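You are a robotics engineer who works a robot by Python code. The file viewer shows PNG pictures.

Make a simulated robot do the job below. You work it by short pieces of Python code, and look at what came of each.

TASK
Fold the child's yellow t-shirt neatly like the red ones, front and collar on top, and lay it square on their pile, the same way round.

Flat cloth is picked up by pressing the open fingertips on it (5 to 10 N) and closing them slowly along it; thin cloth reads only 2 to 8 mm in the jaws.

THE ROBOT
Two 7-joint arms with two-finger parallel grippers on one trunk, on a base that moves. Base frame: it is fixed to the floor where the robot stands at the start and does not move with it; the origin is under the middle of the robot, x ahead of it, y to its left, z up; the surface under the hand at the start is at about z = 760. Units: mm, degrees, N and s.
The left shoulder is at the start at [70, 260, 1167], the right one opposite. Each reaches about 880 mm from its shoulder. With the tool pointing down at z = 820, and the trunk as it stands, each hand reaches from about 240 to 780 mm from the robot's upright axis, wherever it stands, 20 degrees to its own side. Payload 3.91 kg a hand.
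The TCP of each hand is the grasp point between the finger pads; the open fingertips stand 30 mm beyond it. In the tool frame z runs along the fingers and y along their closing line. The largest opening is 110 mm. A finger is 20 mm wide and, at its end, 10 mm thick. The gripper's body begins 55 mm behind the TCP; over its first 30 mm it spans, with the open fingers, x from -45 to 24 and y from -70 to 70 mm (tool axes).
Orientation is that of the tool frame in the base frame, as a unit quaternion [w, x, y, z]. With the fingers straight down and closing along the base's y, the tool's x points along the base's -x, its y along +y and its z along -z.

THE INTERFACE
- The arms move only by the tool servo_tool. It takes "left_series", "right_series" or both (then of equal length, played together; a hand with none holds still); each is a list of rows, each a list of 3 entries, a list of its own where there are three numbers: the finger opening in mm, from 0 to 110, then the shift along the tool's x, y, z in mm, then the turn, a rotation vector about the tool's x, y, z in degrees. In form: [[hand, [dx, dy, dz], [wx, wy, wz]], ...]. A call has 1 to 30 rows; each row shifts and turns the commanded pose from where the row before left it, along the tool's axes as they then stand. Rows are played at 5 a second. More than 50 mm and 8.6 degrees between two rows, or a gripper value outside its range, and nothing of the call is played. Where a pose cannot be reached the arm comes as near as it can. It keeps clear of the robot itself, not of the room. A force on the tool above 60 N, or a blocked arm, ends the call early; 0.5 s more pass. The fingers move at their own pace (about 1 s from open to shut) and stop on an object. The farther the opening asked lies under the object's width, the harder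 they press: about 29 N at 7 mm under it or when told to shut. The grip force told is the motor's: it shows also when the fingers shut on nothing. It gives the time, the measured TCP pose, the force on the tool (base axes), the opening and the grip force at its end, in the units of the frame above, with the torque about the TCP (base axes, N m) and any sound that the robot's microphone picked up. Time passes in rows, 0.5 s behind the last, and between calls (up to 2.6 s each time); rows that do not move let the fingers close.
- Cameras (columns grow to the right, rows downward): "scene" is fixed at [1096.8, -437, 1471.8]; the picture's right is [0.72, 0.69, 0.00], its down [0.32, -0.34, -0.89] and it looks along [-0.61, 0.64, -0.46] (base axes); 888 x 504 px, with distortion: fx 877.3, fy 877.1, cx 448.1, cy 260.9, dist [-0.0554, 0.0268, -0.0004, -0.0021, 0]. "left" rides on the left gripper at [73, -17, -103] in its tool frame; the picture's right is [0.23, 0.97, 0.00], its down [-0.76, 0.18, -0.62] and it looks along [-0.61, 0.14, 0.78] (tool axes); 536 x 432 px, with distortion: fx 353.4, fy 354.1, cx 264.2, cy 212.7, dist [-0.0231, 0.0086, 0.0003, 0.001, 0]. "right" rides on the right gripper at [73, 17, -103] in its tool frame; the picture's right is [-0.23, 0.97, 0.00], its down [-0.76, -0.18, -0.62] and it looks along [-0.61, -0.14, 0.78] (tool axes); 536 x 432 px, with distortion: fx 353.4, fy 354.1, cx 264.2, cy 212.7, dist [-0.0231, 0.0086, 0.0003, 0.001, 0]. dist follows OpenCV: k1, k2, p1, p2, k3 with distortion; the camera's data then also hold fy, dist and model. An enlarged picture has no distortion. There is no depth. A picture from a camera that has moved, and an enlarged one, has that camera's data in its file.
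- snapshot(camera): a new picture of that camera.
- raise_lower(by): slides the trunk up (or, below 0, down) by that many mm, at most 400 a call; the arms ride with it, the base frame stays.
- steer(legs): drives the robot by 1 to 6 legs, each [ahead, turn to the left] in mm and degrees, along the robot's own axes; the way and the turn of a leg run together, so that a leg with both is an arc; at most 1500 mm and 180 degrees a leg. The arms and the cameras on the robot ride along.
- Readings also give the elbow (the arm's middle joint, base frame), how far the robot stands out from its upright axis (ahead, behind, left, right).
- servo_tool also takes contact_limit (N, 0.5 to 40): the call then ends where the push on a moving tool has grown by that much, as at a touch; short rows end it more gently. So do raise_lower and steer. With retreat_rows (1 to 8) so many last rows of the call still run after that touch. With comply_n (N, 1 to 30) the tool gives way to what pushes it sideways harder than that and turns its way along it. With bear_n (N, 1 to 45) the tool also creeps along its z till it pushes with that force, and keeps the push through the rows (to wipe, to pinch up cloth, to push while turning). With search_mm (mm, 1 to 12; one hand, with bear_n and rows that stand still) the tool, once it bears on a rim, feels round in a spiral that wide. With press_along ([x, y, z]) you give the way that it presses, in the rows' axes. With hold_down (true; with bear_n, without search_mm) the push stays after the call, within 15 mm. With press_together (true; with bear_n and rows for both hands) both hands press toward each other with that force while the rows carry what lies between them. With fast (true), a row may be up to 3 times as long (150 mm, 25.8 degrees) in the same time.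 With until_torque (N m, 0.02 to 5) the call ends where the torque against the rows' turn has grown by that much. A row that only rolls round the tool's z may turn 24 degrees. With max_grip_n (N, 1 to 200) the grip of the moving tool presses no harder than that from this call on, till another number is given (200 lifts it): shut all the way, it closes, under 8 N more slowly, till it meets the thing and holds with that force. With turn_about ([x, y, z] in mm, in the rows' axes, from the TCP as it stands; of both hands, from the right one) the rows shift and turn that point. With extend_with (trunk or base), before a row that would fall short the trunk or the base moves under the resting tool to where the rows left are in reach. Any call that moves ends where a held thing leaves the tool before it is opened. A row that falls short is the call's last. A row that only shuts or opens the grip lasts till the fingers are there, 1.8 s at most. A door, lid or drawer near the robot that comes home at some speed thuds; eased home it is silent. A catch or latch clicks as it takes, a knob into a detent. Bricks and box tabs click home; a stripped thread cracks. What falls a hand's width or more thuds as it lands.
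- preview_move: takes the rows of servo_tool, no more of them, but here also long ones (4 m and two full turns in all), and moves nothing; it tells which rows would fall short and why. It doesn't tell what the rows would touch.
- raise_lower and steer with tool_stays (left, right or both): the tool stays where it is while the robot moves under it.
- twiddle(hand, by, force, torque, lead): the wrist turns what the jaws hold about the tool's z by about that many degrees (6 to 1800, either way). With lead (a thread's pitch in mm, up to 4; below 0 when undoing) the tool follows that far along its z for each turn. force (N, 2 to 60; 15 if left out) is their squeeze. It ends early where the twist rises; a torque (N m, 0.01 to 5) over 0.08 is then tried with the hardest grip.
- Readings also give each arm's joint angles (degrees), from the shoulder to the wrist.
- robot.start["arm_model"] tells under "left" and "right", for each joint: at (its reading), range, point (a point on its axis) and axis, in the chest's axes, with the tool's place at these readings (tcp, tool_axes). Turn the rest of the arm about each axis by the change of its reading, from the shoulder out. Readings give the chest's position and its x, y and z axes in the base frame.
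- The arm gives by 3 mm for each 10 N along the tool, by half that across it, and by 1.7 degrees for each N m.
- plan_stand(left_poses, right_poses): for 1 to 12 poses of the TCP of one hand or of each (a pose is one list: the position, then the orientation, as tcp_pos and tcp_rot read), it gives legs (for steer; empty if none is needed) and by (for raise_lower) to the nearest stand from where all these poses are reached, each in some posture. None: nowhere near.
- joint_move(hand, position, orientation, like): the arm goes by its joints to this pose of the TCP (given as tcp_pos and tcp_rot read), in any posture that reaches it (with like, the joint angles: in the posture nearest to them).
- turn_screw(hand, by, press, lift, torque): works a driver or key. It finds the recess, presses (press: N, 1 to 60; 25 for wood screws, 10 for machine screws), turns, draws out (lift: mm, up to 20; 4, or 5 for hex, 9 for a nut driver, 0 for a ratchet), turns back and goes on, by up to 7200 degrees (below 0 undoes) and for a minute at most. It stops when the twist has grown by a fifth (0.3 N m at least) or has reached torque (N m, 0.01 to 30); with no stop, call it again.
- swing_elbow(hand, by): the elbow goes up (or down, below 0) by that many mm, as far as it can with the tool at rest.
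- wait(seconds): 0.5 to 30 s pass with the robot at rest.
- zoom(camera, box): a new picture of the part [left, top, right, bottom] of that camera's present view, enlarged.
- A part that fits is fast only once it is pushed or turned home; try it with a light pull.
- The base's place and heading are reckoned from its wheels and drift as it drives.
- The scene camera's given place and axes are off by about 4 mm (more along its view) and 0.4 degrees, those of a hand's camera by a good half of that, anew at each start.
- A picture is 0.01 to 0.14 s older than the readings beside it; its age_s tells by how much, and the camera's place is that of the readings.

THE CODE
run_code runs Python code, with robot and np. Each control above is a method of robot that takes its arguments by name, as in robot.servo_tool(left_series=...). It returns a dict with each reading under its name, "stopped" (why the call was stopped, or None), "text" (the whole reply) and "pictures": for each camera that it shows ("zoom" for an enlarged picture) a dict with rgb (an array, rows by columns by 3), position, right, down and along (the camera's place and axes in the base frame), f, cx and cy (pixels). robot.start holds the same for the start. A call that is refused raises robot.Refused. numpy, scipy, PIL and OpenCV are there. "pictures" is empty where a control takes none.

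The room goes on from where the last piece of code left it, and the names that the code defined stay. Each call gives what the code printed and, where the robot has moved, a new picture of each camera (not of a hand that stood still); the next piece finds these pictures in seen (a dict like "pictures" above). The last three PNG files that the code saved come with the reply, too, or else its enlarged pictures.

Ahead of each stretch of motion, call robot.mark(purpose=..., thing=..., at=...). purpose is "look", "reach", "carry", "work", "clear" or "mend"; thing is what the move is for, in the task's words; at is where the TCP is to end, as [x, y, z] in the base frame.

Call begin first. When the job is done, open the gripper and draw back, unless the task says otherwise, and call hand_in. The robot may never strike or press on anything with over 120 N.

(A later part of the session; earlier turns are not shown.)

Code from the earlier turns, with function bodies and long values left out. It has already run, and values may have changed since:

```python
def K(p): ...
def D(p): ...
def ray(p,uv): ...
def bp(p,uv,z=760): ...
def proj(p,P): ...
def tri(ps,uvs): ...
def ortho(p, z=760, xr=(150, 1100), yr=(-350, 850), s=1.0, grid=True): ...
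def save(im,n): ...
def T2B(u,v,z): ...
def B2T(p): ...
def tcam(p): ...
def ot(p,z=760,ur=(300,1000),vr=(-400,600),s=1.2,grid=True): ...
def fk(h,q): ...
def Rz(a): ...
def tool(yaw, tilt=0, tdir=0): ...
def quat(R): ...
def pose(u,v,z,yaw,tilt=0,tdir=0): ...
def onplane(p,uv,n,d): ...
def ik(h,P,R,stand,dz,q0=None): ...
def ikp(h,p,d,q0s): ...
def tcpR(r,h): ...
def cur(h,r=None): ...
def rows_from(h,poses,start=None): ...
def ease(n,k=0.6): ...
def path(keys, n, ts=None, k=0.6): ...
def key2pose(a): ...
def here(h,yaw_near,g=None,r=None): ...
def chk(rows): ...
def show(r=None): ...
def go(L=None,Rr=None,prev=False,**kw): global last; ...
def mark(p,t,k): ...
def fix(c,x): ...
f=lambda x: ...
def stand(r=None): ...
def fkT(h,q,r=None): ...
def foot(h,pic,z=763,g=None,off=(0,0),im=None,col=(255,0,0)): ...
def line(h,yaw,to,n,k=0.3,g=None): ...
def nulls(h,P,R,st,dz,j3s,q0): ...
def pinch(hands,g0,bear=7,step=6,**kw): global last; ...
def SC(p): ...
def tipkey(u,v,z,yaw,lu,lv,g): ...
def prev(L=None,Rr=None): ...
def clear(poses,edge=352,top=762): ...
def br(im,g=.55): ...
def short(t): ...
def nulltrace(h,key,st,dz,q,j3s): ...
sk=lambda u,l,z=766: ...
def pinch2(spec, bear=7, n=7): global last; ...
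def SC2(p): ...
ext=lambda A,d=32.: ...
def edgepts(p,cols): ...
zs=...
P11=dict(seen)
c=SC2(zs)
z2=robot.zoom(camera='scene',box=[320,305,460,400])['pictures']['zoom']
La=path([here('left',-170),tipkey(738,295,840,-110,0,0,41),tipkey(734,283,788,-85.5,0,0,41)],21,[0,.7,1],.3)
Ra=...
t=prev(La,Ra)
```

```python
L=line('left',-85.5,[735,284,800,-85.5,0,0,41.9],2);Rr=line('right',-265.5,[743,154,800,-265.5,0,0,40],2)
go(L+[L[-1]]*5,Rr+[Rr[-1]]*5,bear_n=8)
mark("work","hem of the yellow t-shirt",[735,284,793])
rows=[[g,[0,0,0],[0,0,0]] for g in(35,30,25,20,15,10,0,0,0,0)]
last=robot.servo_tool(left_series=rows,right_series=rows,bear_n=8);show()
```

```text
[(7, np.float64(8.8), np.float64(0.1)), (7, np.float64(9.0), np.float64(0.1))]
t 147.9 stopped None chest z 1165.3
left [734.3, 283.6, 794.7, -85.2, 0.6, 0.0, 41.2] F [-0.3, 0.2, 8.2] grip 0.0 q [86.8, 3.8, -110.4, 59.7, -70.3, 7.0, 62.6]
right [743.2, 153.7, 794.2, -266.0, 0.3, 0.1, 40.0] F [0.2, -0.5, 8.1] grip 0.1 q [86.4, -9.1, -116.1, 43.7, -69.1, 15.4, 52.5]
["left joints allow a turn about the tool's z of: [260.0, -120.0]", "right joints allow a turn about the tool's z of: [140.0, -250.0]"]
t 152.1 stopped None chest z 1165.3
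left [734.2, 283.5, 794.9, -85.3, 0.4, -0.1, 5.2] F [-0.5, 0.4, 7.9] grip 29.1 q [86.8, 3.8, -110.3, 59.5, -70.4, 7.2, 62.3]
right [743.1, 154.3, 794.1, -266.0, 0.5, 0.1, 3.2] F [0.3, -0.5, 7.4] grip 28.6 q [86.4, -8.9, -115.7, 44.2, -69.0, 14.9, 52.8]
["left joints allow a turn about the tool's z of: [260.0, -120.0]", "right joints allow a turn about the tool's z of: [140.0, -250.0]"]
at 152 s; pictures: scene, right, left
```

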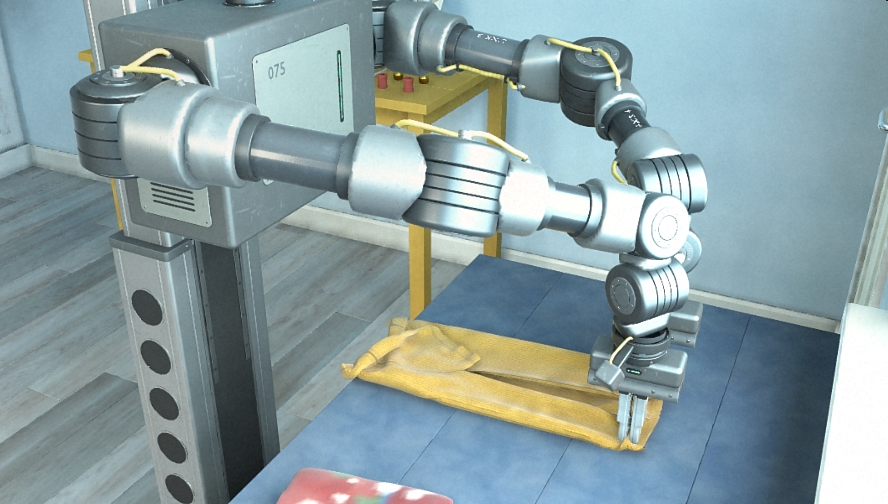

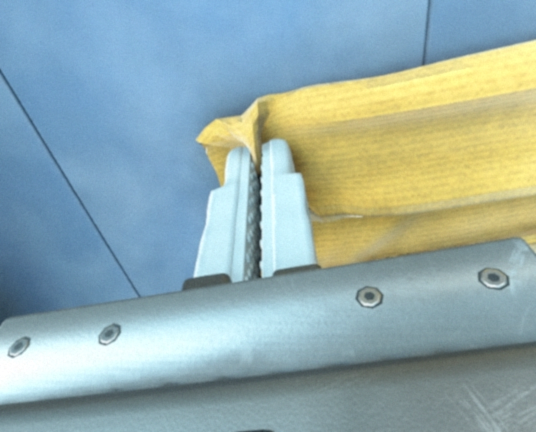

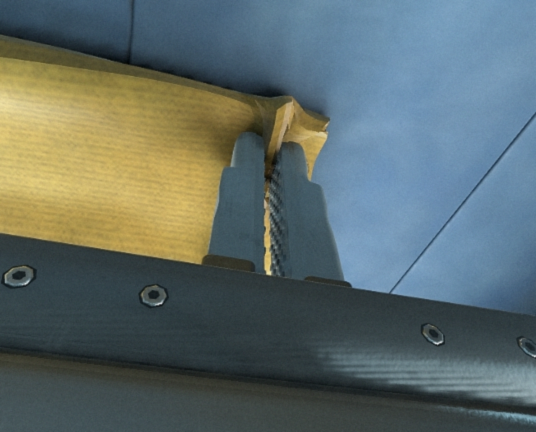

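```python
mark("work","hem of the yellow t-shirt",tipkey(752,252,785,-90,0,0,0))
La=path([here('left',-85,0),tipkey(738,281,775,-86,0,0,0),tipkey(751,252,785,-90,0,0,0)],7,[0,.3,1],.4)
Ra=path([here('right',-266,0),tipkey(745,151,775,-266.5,0,0,0),tipkey(751,122.5,785,-270,0,0,0)],7,[0,.3,1],.4)
t=prev(La,Ra);print(t)
if 'short' not in t:
    go(La,Ra)
    z2=robot.zoom(camera='scene',box=[320,305,480,400])['pictures']['zoom']
    z3=robot.zoom(camera='scene',box=[570,370,700,480])['pictures']['zoom']
```

```text
every row is in reach
[(7, np.float64(8.4), np.float64(1.0)), (7, np.float64(7.7), np.float64(0.9))]
t 154.0 stopped None chest z 1165.3
left [751.2, 252.1, 811.1, -90.1, -0.2, 0.3, 5.0] F [-0.4, 0.0, 0.0] grip 29.2 q [87.2, -3.7, -109.9, 46.7, -73.8, 11.2, 52.4]
right [751.6, 122.1, 810.6, -269.8, -0.3, -0.1, 3.2] F [0.3, 0.3, -0.5] grip 28.7 q [88.2, -4.5, -113.7, 47.3, -71.3, 14.5, 54.3]
["left joints allow a turn about the tool's z of: [0.0, -130.0]", "right joints allow a turn about the tool's z of: [0.0, -250.0]"]
at 154 s; pictures: scene, right, left, 241_zoom.png, 242_zoom.png
```

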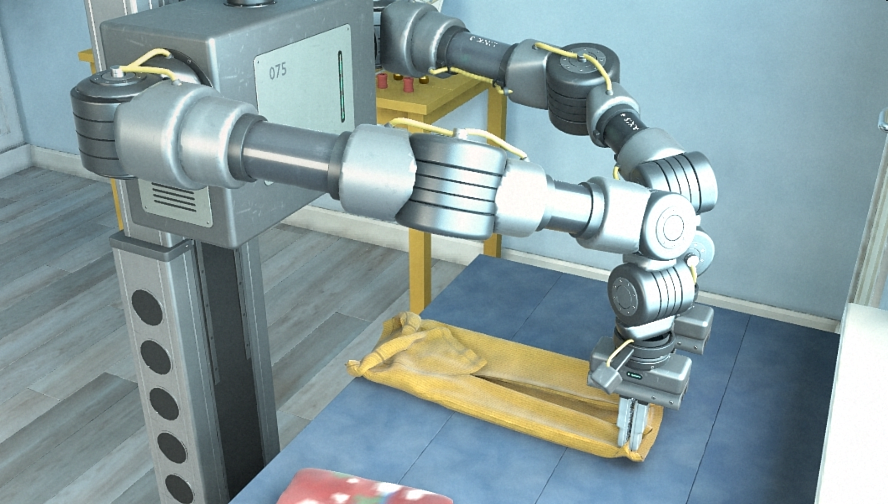

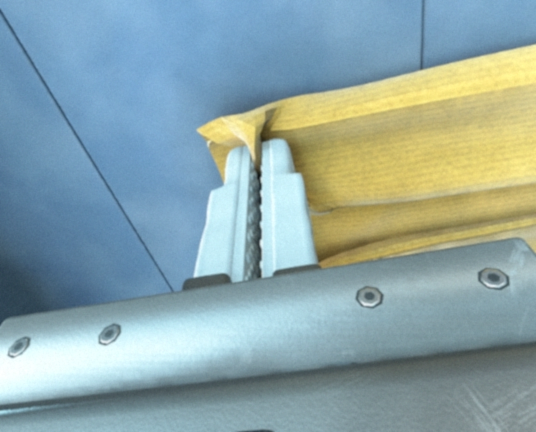

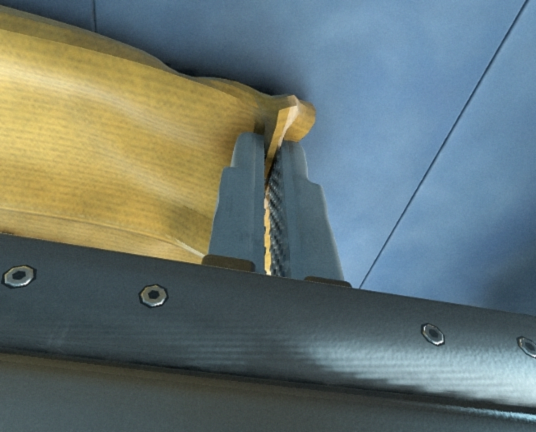

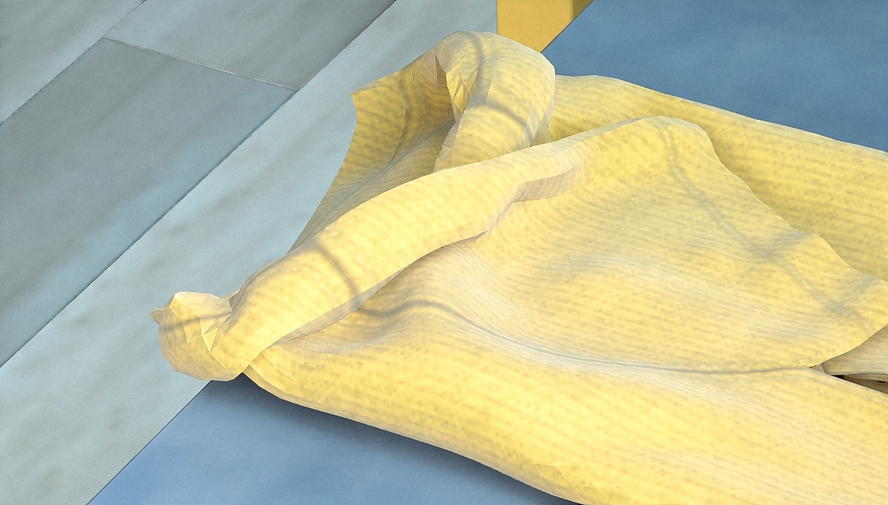

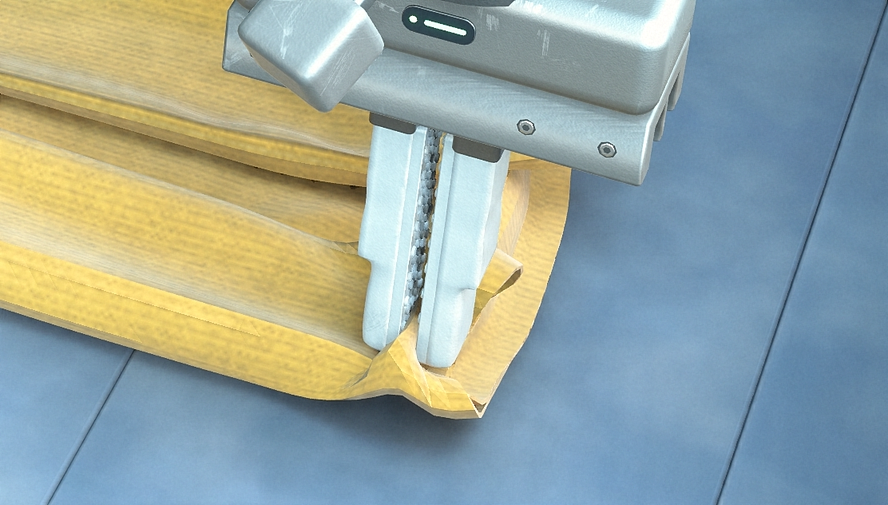

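```python
st,dz=stand()
for u0 in(-170,-220,-260):
  for tl in(55,70):
    P,R,_=key2pose(tipkey(350,122,775,-270,tl,0,0));print(u0,tl,*ik('right',P,R,(u0,186,0),dz,[85,10,-125,100,-40,-60,40]))
def arc(h,v,yaw,a0,a1,n,back=0,k=.5):
    ks=[]
    for a in np.linspace(a0,a1,9):
        r=np.radians(a);ks.append(tipkey(562+189*np.cos(r)+back,v,781+168*np.sin(r)+22*a/180,yaw,32*a/180,0,0))
    return ks
for back in(340,380):
    A=[];B=[]
    for h,v,yaw,o in(('left',252,-90,A),('right',122,-270,B)):
        k1=arc(h,v,yaw,0,108,0);k1[0]=here(h,yaw,0);k2=arc(h,v,yaw,108,178,0,back)
        o+=path(k1,12)+path([k1[-1],k2[0]],8,k=0)+path(k2,10)
    print(back,prev(A,B)[:600])
```

```text
-170 55 0.0 [ 39.  14. -67. 112. -75. -99.  52.]
-170 70 0.0 [  78.    2. -145.  111.   13. -104.   41.]
-220 55 0.0 [ 57.  18. -87. 105. -52. -87.  49.]
-220 70 0.0 [  76.    8. -132.  104.   -8.  -95.   50.]
-260 55 0.0 [ 64.  17. -95.  99. -43. -78.  48.]
-260 70 0.0 [  76.    7. -140.   97.   32.  -88.   17.]
340 every row is in reach
380 left hand would fall short: row 20 (row 20: the arm would meet the other arm; short by 13.0 mm and 0.0 degrees; another posture of the arm reaches the last pose; with extend_with the robot looks for a place from which the rows are in reach)
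at 154 s; pictures: scene
```

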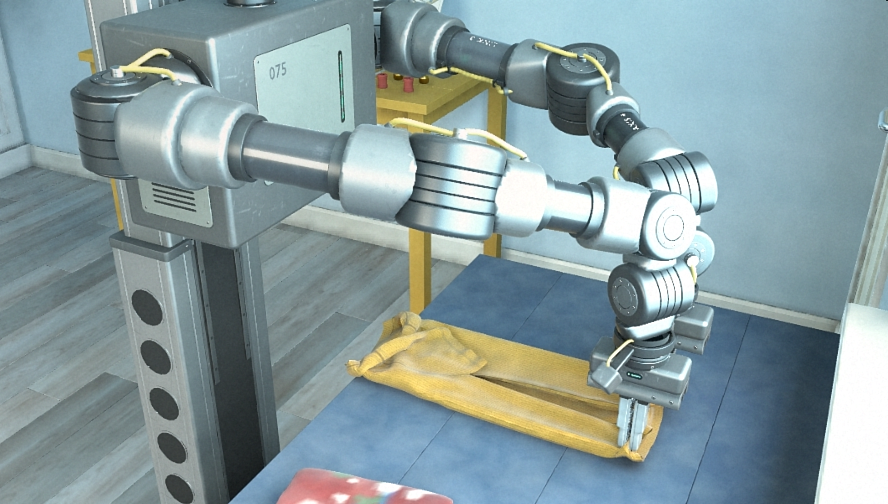

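```python
def arc(h,v,yaw,a0,a1,back=0):
    ks=[];s=-1 if h=='left' else 1
    for a in np.linspace(a0,a1,9):
        r=np.radians(a);ks.append(tipkey(560.5+190.5*np.cos(r)+back,v,781+163*np.sin(r)+24*a/180,yaw,30*a/180,s*6*min(a/70,1),0))
    return ks
mark("work","hem of the yellow t-shirt",arc('left',252,-90,0,110)[-1])
k1=arc('left',252,-90,0,110);k1[0]=here('left',-90,0);k2=arc('right',122,-270,0,110);k2[0]=here('right',-270,0)
La=path(k1,15,k=.7);Ra=path(k2,15,k=.7)
t=prev(La,Ra);print(t,chk(rows_from('left',La)))
if 'short' not in t:
    go(La,Ra)
    z2=robot.zoom(camera='scene',box=[320,220,620,440])['pictures']['zoom']
    last=robot.steer(legs=[[-350,0]],tool_stays='both');show();print(stand())
```

```text
every row is in reach (15, np.float64(32.0), np.float64(1.9))
[(15, np.float64(32.0), np.float64(1.9)), (15, np.float64(32.1), np.float64(1.9))]
t 158.5 stopped None chest z 1165.8
left [484.9, 255.0, 977.1, -90.0, 18.1, -6.0, 5.0] F [-0.4, 0.0, 0.0] grip 28.8 q [130.1, -0.4, -117.1, 143.6, -52.1, -11.2, 136.9]
right [485.6, 118.6, 976.6, -270.0, 18.3, 6.0, 3.2] F [0.8, 0.5, 0.2] grip 29.7 q [122.3, 2.3, -107.8, 143.7, -64.5, -9.4, 138.5]
["left joints allow a turn about the tool's z of: [310.0, -30.0]", "right joints allow a turn about the tool's z of: [30.0, -310.0]"]
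t 166.2 stopped None chest z 1166.0
left [480.9, 262.9, 976.4, -89.4, 18.1, -5.9, 5.0] F [-0.4, 0.0, -0.2] grip 28.6 q [111.3, -0.8, -131.4, 61.8, -47.4, 23.1, 71.8]
right [483.0, 126.5, 976.0, -269.3, 18.4, 6.3, 3.2] F [0.9, 0.2, -0.1] grip 28.9 q [107.8, 0.5, -122.1, 58.9, -55.8, 18.1, 64.9]
[]
((np.float64(-227.63761665775394), np.float64(185.22471617572387), np.float64(0.6305723870430207)), np.float64(-1.0))
at 166 s; pictures: scene, right, left, 249_zoom.png
```

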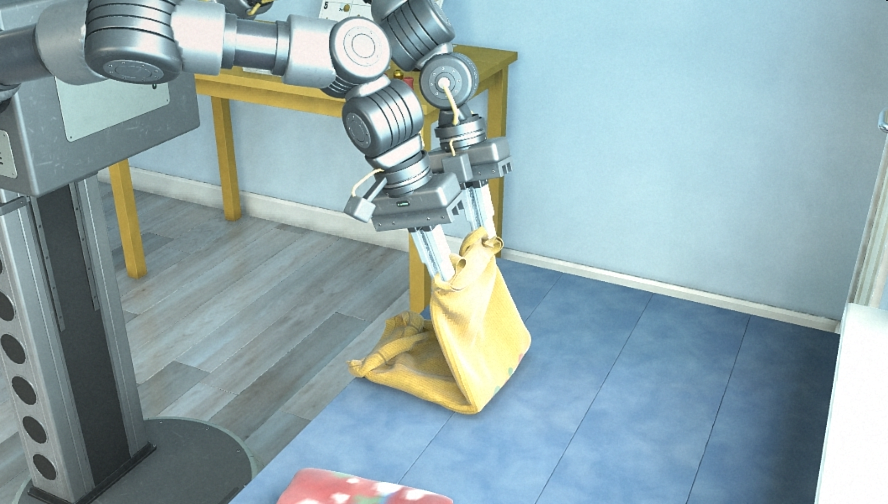

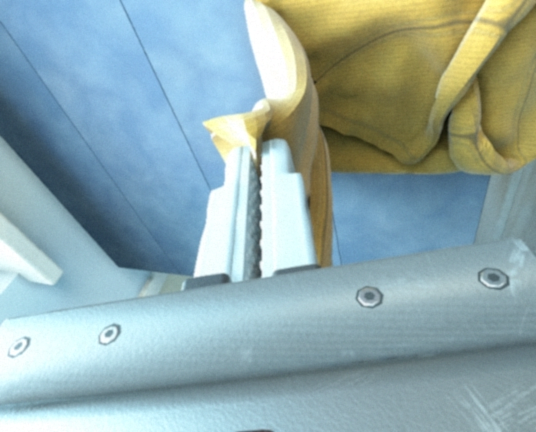

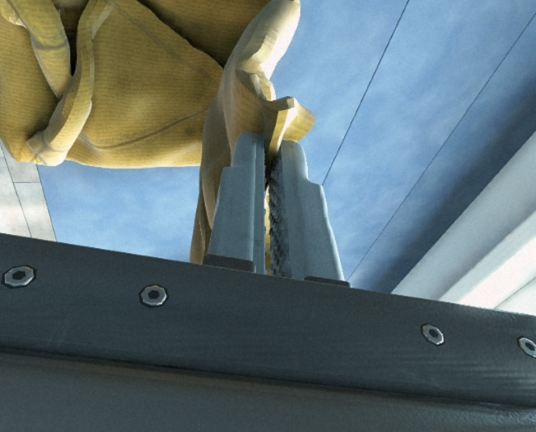

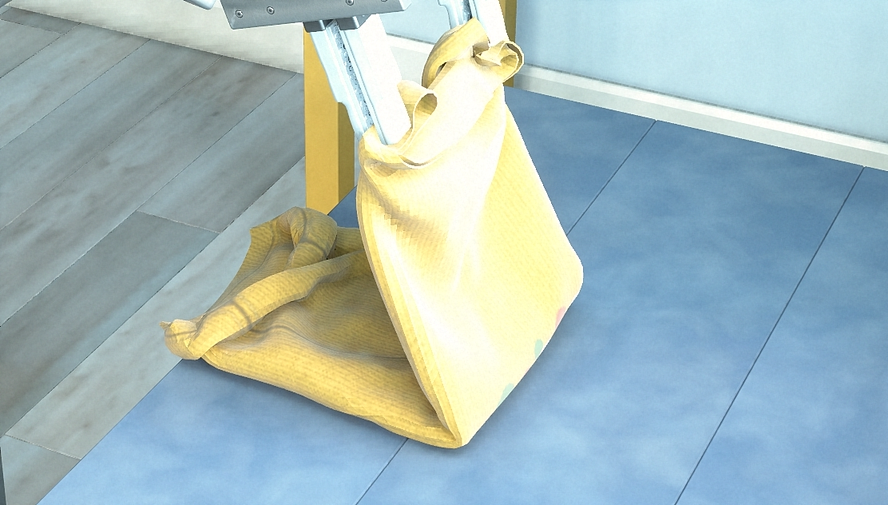

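```python
P12=dict(seen)
save(np.hstack([ot(P12['left'],775,(280,580),(50,330),2.2),ot(P12['right'],775,(280,580),(50,330),2.2)]),'b.png')
print('table edge L',B2T(bp(P12['left'],[(41,170),(57,240)],760)).round(1).tolist(),'R',B2T(bp(P12['right'],[(490,178),(476,245)],760)).round(1).tolist())
save(ot(SC2(robot.zoom(camera='scene',box=[320,220,620,440])['pictures']['zoom']),768,(280,620),(20,360),2.2),'a.png')
```

```text
table edge L [[362.3, 93.6, 760.0], [362.6, -10.9, 760.0]] R [[356.7, 304.5, 760.0], [351.9, 407.7, 760.0]]
at 166 s; pictures: b.png, a.png
```

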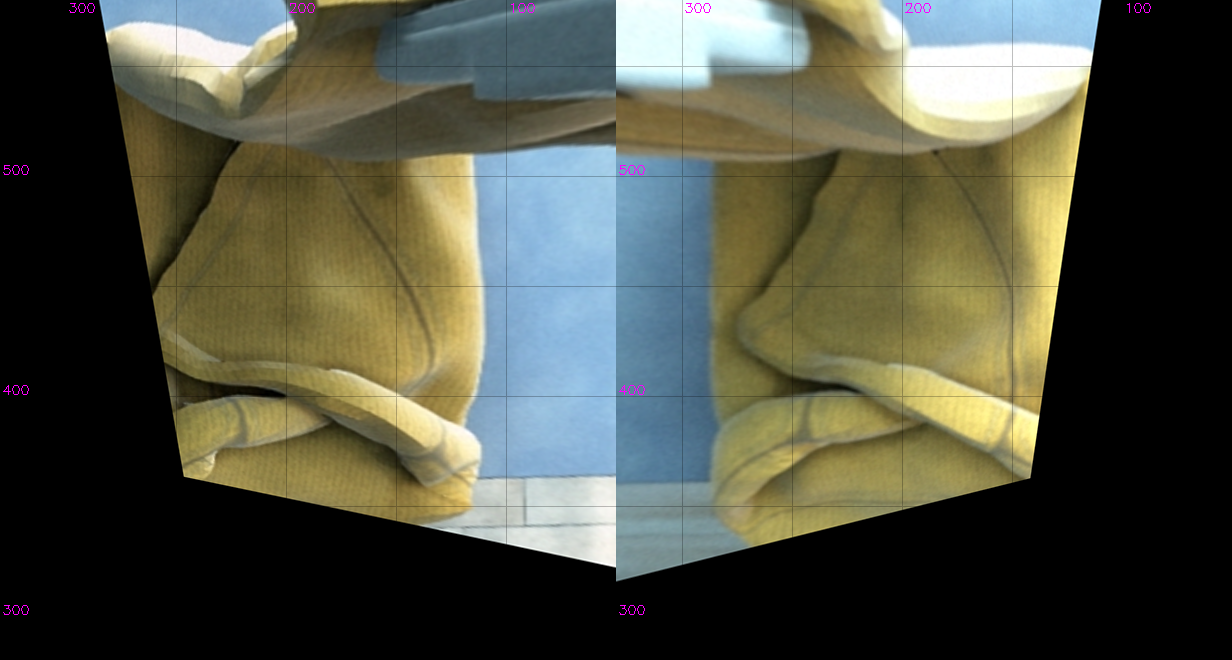

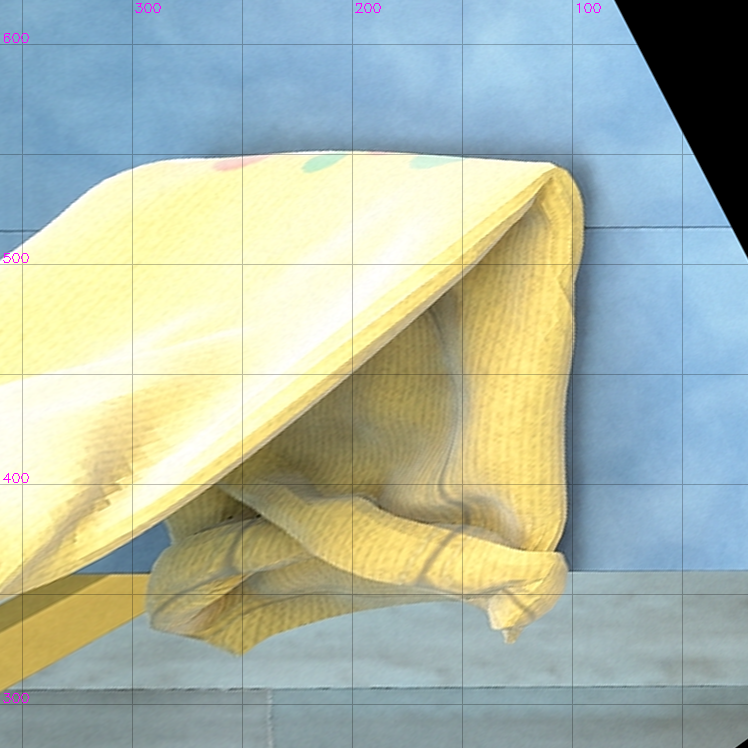

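```python
mark("work","hem of the yellow t-shirt",tipkey(393,263,786,-90,25,-6,0))
k=lambda h,v,yaw,s:[here(h,yaw,0),tipkey(445,v,905,yaw,21,s*6,0),tipkey(408,v,848,yaw,24,s*6,0),tipkey(394,v,805,yaw,25,s*6,0),tipkey(393,v,786,yaw,25,s*6,0)]
La=path(k('left',263,-90,-1),11,k=.7);Ra=path(k('right',133,-270,1),11,k=.7)
t=prev(La,Ra);print(t,chk(rows_from('left',La)))
if 'short' not in t:
    go(La,Ra)
    z2=robot.zoom(camera='scene',box=[320,260,580,440])['pictures']['zoom']
```

```text
every row is in reach (11, np.float64(24.6), np.float64(1.1))
[(11, np.float64(24.6), np.float64(1.1)), (11, np.float64(24.8), np.float64(1.1))]
t 169.5 stopped None chest z 1166.0
left [380.7, 266.6, 813.3, -90.0, 24.7, -6.1, 4.9] F [-0.8, -0.3, 0.9] grip 29.3 q [95.9, 8.4, -125.1, 89.7, -45.6, -17.3, 79.7]
right [379.2, 130.1, 813.7, -269.9, 24.9, 5.9, 3.2] F [0.5, 0.3, 0.6] grip 29.2 q [94.7, 7.0, -122.5, 88.8, -48.9, -18.7, 81.5]
["left joints allow a turn about the tool's z of: [260.0, -110.0]", "right joints allow a turn about the tool's z of: [110.0, -260.0]"]
at 170 s; pictures: scene, right, left, 255_zoom.png
```

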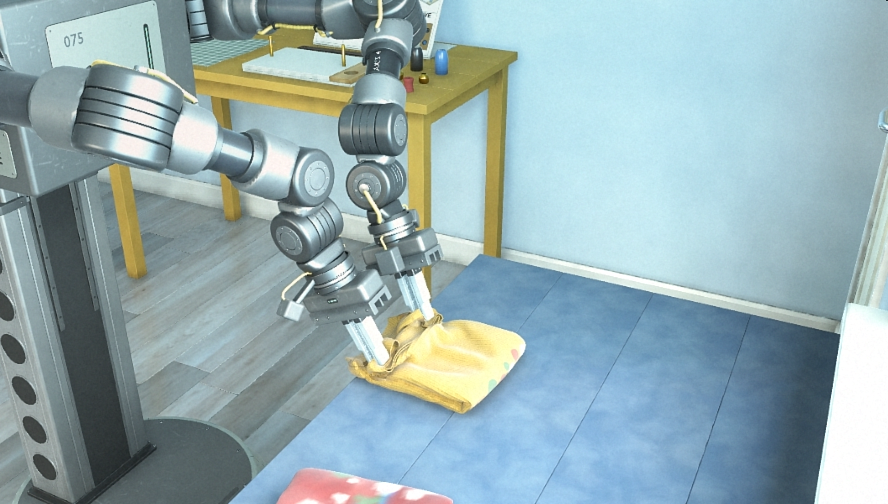

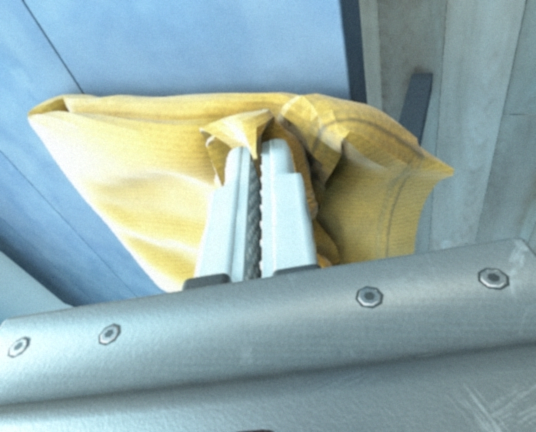

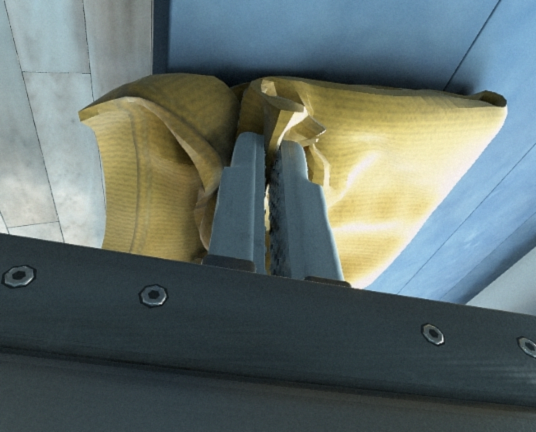

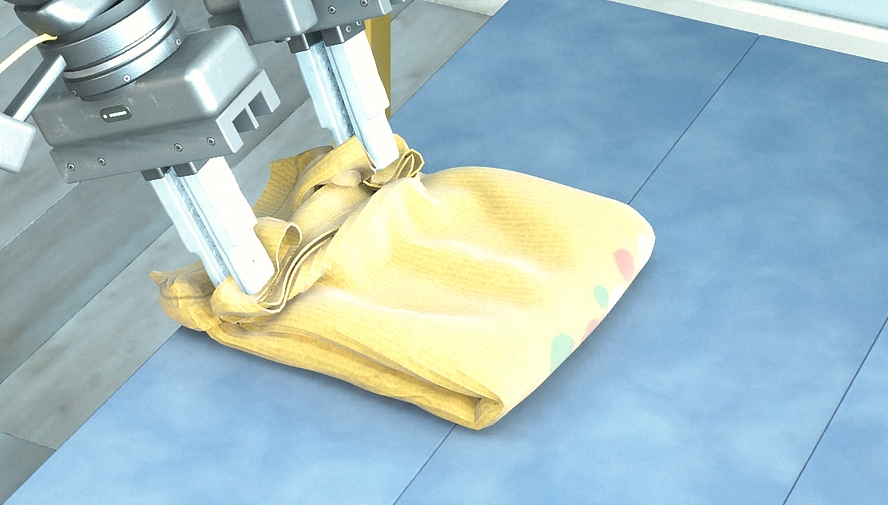

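```python
def tip(h,r=None):
    p,R=cur(h,r);return B2T(p+R[:,2]*30)
La=line('left',-90,tipkey(393,263,777,-90,25,-6,0),3,g=0);Ra=line('right',-270,tipkey(393,133,777,-270,25,6,0),3,g=0)
go(La,Ra,contact_limit=5);print(tip('left'),tip('right'))
```

```text
[(3, np.float64(3.5), np.float64(0.1)), (3, np.float64(3.7), np.float64(0.1))]
t 170.7 stopped None chest z 1166.8
left [380.1, 266.3, 804.8, -90.1, 25.1, -5.9, 4.9] F [-1.0, -0.5, 2.8] grip 28.7 q [94.8, 8.1, -125.5, 89.1, -45.1, -18.5, 79.3]
right [380.4, 129.8, 805.5, -269.9, 24.9, 5.9, 3.2] F [0.5, 0.2, 2.0] grip 29.0 q [93.8, 6.7, -123.2, 87.7, -47.8, -18.9, 80.8]
["left joints allow a turn about the tool's z of: [260.0, -110.0]", "right joints allow a turn about the tool's z of: [120.0, -260.0]"]
[392.79156582 263.3249614  777.79355419] [393.039511   132.81761841 778.44025838]
at 171 s; pictures: scene, right, left
```

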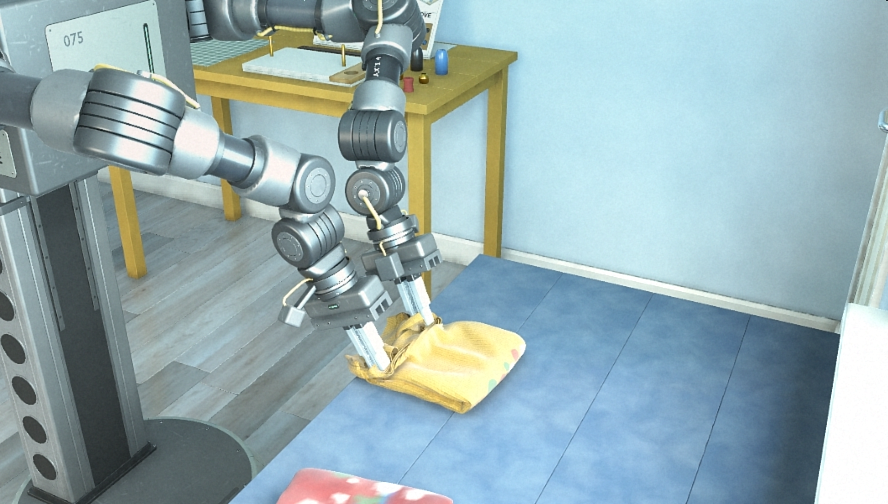

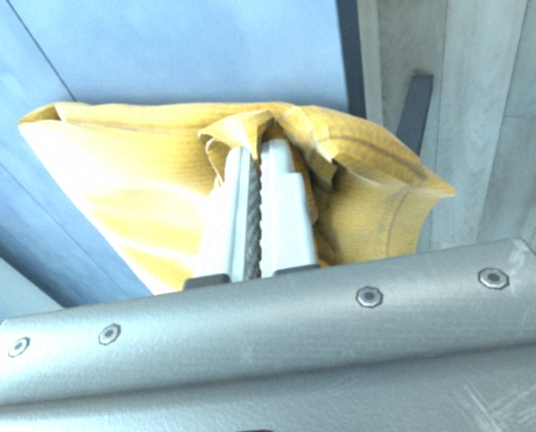

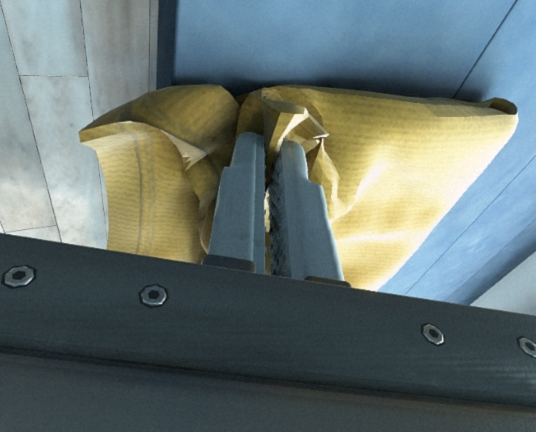

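```python
mark("work","yellow t-shirt",tipkey(370,263,776,-90,25,-6,0))
La=line('left',-90,tipkey(370,263,776,-90,25,-6,0),5,g=0);Ra=line('right',-270,tipkey(370,133,776,-270,25,6,0),5,g=0)
go(La,Ra);print(tip('left'),tip('right'))
z2=robot.zoom(camera='scene',box=[320,260,580,440])['pictures']['zoom']
```

```text
[(5, np.float64(5.2), np.float64(0.0)), (5, np.float64(5.3), np.float64(0.0))]
t 172.2 stopped None chest z 1166.1
left [358.5, 266.0, 802.8, -90.0, 25.4, -5.9, 5.0] F [0.9, -0.4, 4.4] grip 29.1 q [94.8, 8.7, -125.0, 94.1, -46.6, -22.2, 82.4]
right [357.5, 129.7, 801.8, -270.0, 25.4, 6.1, 3.2] F [1.7, 0.7, 1.5] grip 29.1 q [94.0, 7.2, -123.7, 93.2, -48.5, -22.7, 84.6]
["left joints allow a turn about the tool's z of: [260.0, -100.0]", "right joints allow a turn about the tool's z of: [100.0, -270.0]"]
[371.32205209 263.03782672 775.84971302] [370.27091469 132.80187056 774.85354043]
at 172 s; pictures: scene, right, left, 260_zoom.png
```

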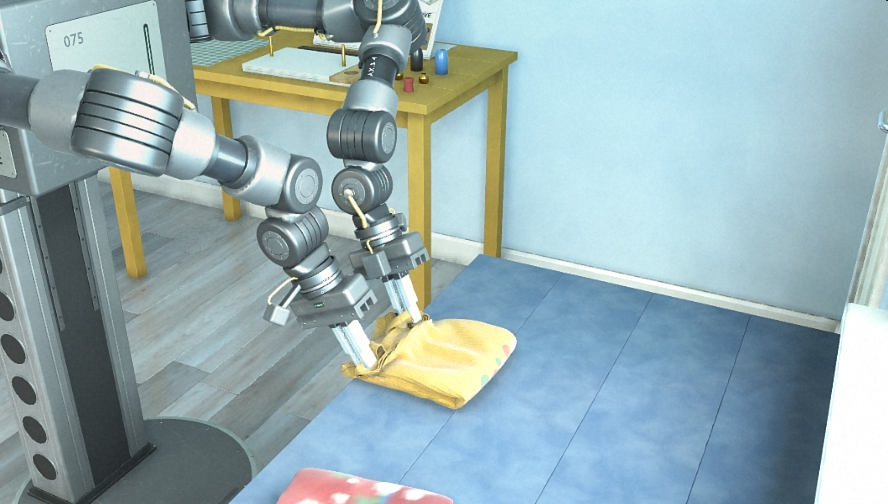

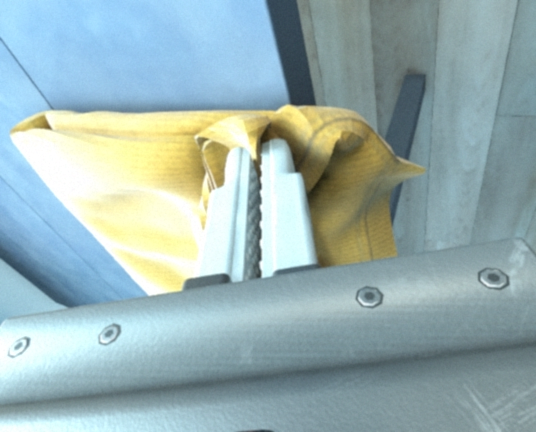

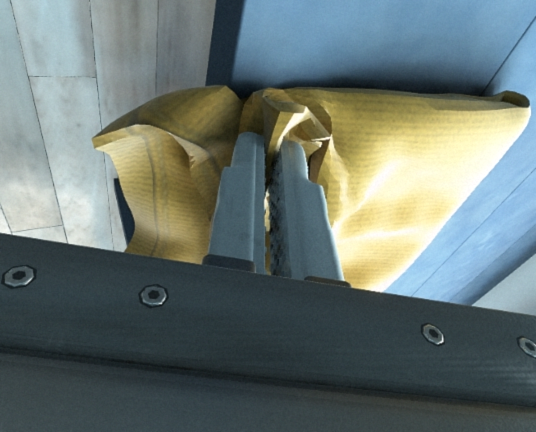

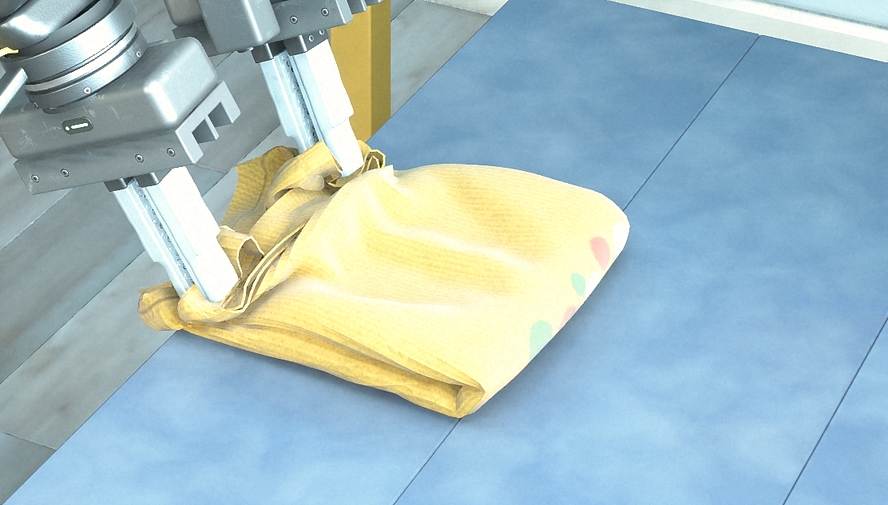

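```python
mark("clear","hem of the yellow t-shirt",tipkey(378,263,812,-90,4,-6,56))
k=lambda h,v,yaw,s:[here(h,yaw,0),tipkey(371,v,785,yaw,22,s*6,4),tipkey(371,v,791,yaw,17,s*6,26),tipkey(374,v,800,yaw,10,s*6,46),tipkey(378,v,814,yaw,4,s*6,56)]
ts=[0,.2,.45,.7,1]
La=path(k('left',263,-90,-1),9,ts,.1);Ra=path(k('right',133,-270,1),9,ts,.1)
t=prev(La,Ra);print(t,chk(rows_from('left',La)))
if 'short' not in t:
    go(La,Ra)
    z2=robot.zoom(camera='scene',box=[320,280,540,420])['pictures']['zoom']
```

```text
every row is in reach (9, np.float64(5.9), np.float64(3.4))
[(9, np.float64(5.9), np.float64(3.4)), (9, np.float64(6.5), np.float64(3.4))]
t 174.8 stopped None chest z 1166.1
left [375.3, 265.4, 842.8, -90.1, 3.9, -6.1, 54.4] F [-0.7, -0.1, -0.1] grip 0.1 q [97.9, 5.8, -121.3, 75.3, -54.8, 13.3, 72.1]
right [376.5, 129.7, 843.8, -270.3, 3.9, 6.4, 54.4] F [1.0, 0.2, 0.0] grip 0.0 q [97.1, 4.8, -119.5, 74.1, -56.3, 12.7, 73.5]
["left joints allow a turn about the tool's z of: [260.0, -110.0]", "right joints allow a turn about the tool's z of: [110.0, -260.0]"]
at 175 s; pictures: scene, right, left, 264_zoom.png
```

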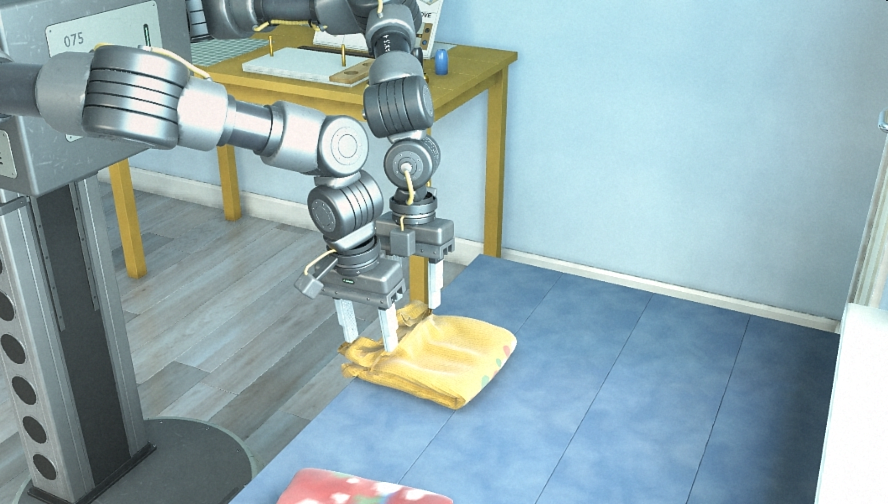

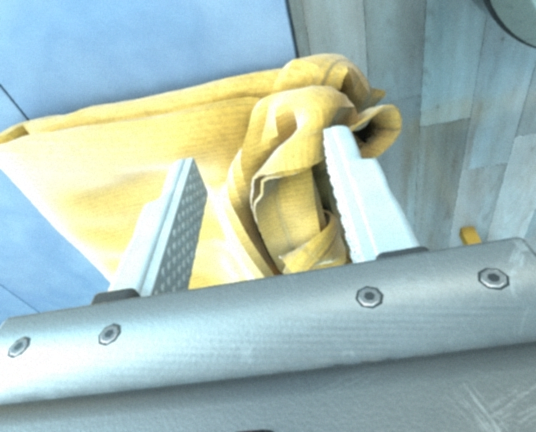

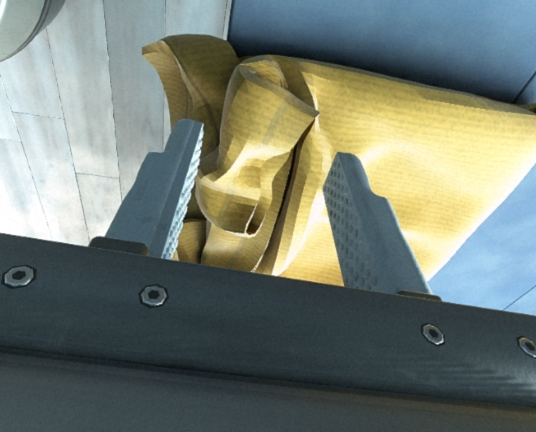

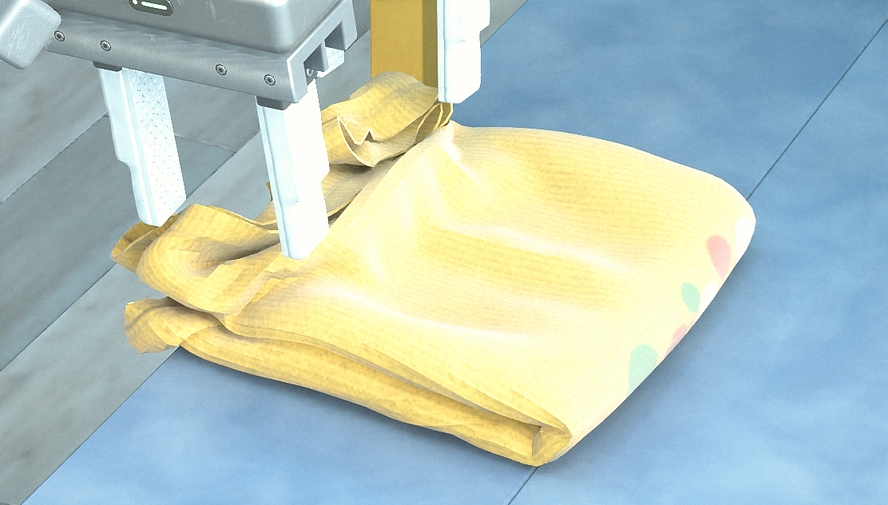

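```python
P13=dict(seen)
zl=robot.zoom(camera='left',box=[120,20,400,280])['pictures']['zoom'];zr=robot.zoom(camera='right',box=[180,30,440,280])['pictures']['zoom']
save(np.hstack([zl['rgb'],zr['rgb']]),'a.png')
save(np.hstack([ot(P13['left'],790,(280,480),(130,320),3),ot(P13['right'],790,(280,480),(80,270),3)]),'b.png')
z3=robot.zoom(camera='scene',box=[330,295,450,385])['pictures']['zoom'];save(z3['rgb'],'c.png')
```

```text
at 175 s; pictures: a.png, b.png, c.png
```

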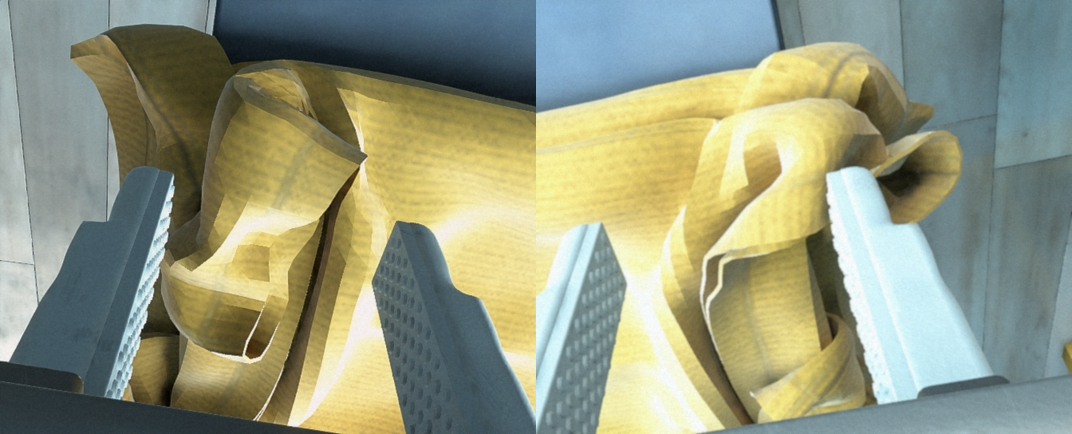

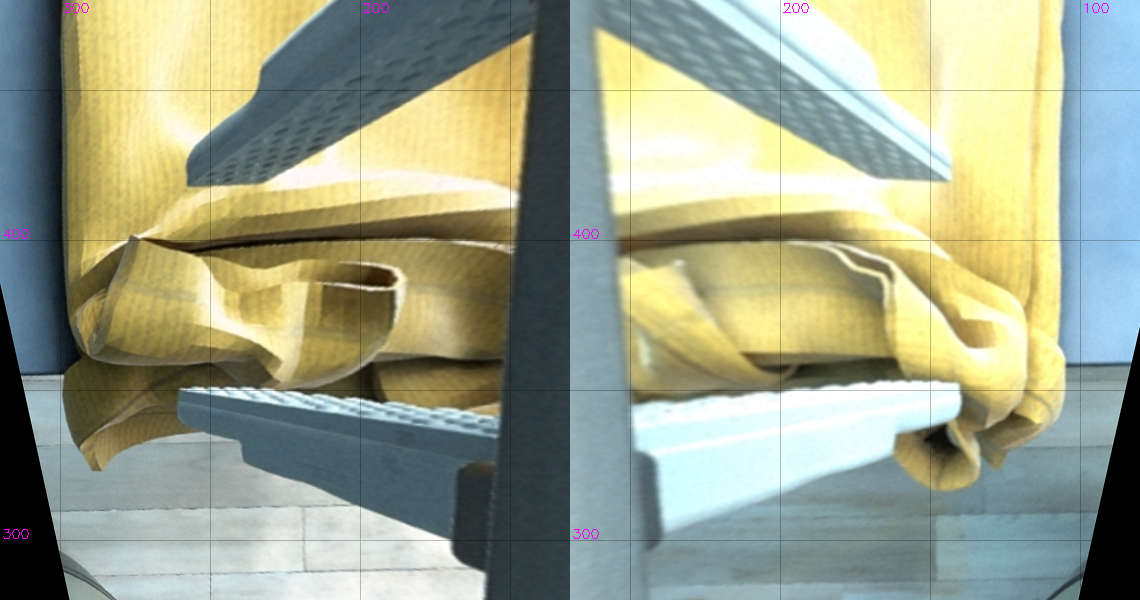

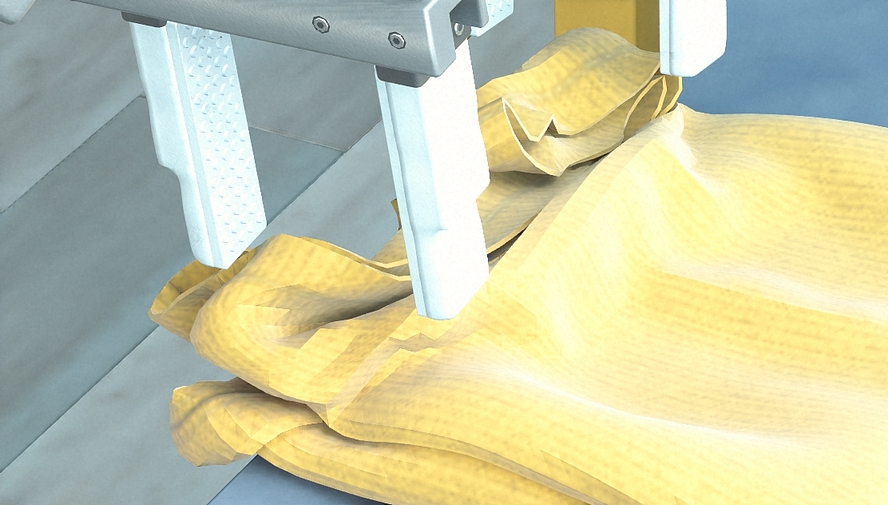

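```python
OFF=np.array([-6.,6.,0])
c=SC2(z3)
for n,h,a,b in(('L corner',zl,(367,157),(680,78)),('L flap end',zl,(262,358),(558,176)),('L flap top',zl,(163,262),(503,98)),('R loop',zr,(425,150),(150,318)),('R collar tip',zr,(396,112),(172,388))):
    X,e=tri([h,c],[a,b]);print(n,B2T(X).round(1),e)
X,e=tri([zl,zr],[(262,358),(215,392)]);print('L flap end, hands',B2T(X).round(1),e)
for h in('left','right'):
    p,R=cur(h);s=1 if h=='left' else -1
    print(h,proj(c,[p+R@np.array([x,s*y,30]) for x in(-10,10) for y in(27.2,-27.2)]).round(0).tolist())
```

```text
L corner [396.8 277.8 796.4] [3.4, 3.4]
L flap end [390.6 205.7 803.8] [3.3, 3.3]
L flap top [354.9 239.  800.4] [4.4, 4.4]
R loop [308.7 150.6 768.7] [4.9, 4.9]
R collar tip [314.  149.1 748.6] [3.5, 3.5]
L flap end, hands [386.8 209.1 808.7] [0.4, 0.4]
left [[675.0, 65.0], [496.0, 29.0], [710.0, 38.0], [532.0, 3.0]]
right [[477.0, 264.0], [289.0, 220.0], [437.0, 311.0], [248.0, 266.0]]
at 175 s; pictures: none, as the robot has not moved
```

```python
mark("work","hem of the yellow t-shirt",tipkey(290,268,800,-90,-8,-6,54))
def ff(u,v,z,yaw,lu,lv,g=54):
    # key from the place of the far finger's inner tip edge
    a=np.radians(lu);return tipkey(u-g/2*np.cos(a),v,z-g/2*np.sin(a),yaw,lu,lv,g)
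k=lambda h,v,yaw,s,dz:[here(h,yaw),ff(412,v,803,yaw,-6,s*7),ff(410,v,789+dz,yaw,-11,s*7),ff(395,v,787+dz,yaw,-11,s*7),ff(330,v,785+dz,yaw,-11,s*7),ff(305,v,790+dz,yaw,-6,s*7),ff(290,v,812,yaw,5,s*7)]
ts=[0,.14,.27,.37,.74,.87,1]
La=path(k('left',267,-90,-1,0),17,ts,.1);Ra=path(k('right',143,-270,1,-2),17,ts,.1)
t=prev(La,Ra);print(t,chk(rows_from('left',La)))
if 'short' not in t:
    go(La,Ra)
    z2=robot.zoom(camera='scene',box=[300,280,540,420])['pictures']['zoom']
```

```text
every row is in reach (17, np.float64(13.3), np.float64(5.4))
[(17, np.float64(13.3), np.float64(5.4)), (17, np.float64(13.3), np.float64(5.4))]
t 178.9 stopped None chest z 1166.8
left [260.8, 270.8, 839.5, -89.9, 5.1, -7.2, 54.4] F [-0.2, -0.2, 0.3] grip 0.1 q [97.4, 14.0, -115.7, 106.0, -57.9, -4.6, 89.8]
right [260.2, 139.1, 839.3, -269.8, 5.0, 7.2, 54.4] F [0.8, 0.1, -0.4] grip 0.0 q [96.2, 10.1, -113.5, 103.5, -59.9, -4.4, 92.5]
["left joints allow a turn about the tool's z of: [270.0, -80.0]", "right joints allow a turn about the tool's z of: [80.0, -270.0]"]
at 179 s; pictures: scene, right, left, 271_zoom.png
```

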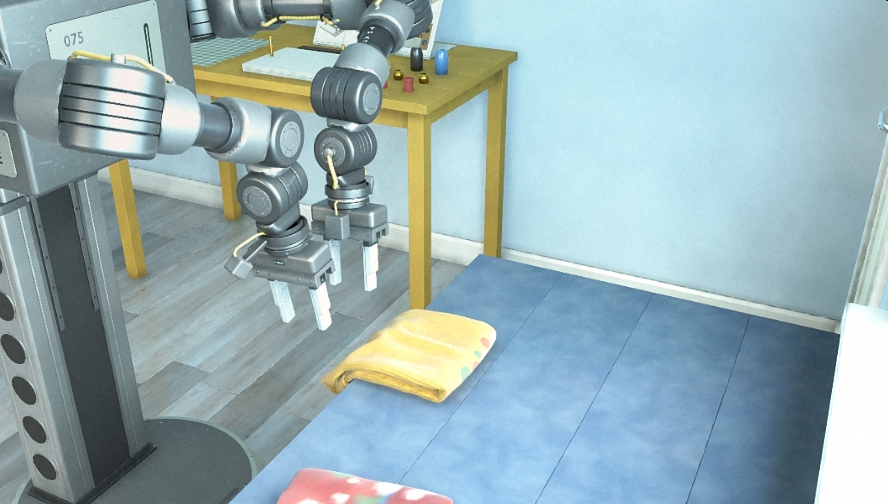

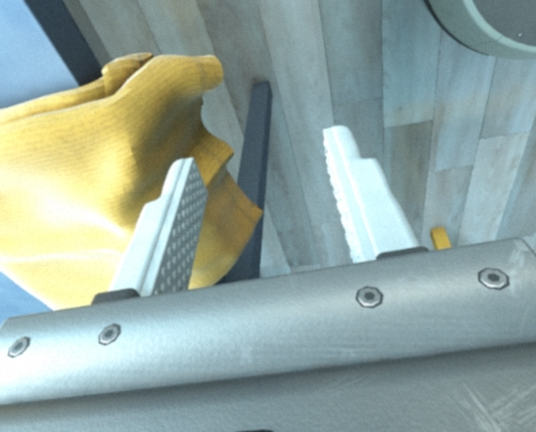

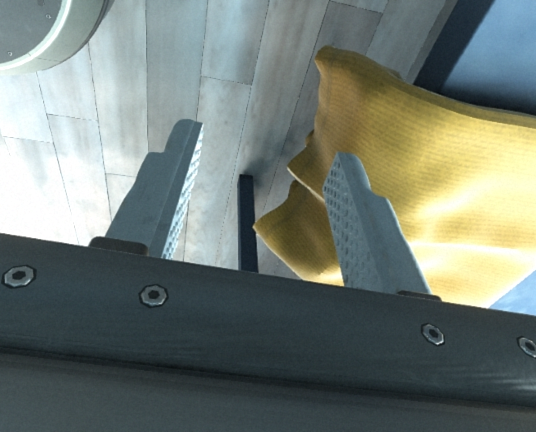

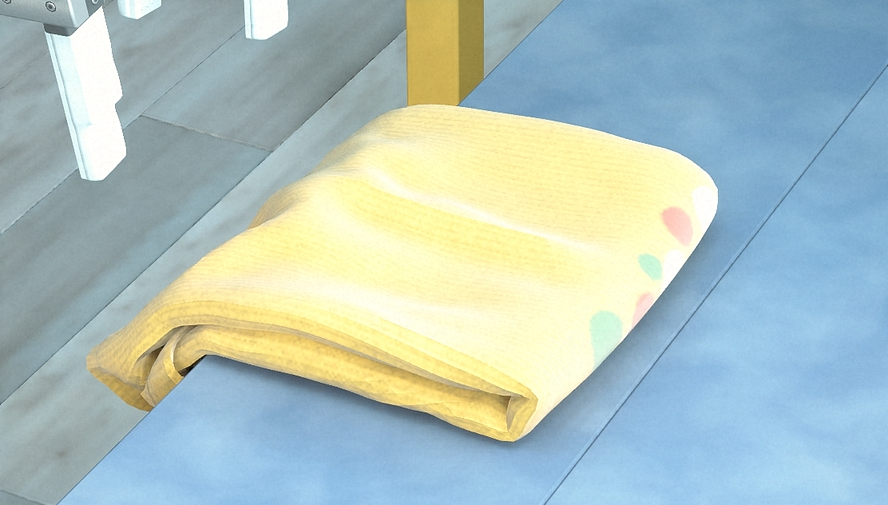

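```python
P14=dict(seen)
zl=robot.zoom(camera='left',box=[230,20,480,290])['pictures']['zoom'];zr=robot.zoom(camera='right',box=[60,30,300,290])['pictures']['zoom']
save(np.hstack([br(zl['rgb'],.75),br(zr['rgb'],.9)]),'a.png')
z3=robot.zoom(camera='scene',box=[310,335,410,405])['pictures']['zoom'];save(z3['rgb'],'c.png')
```

```text
at 179 s; pictures: a.png, c.png
```

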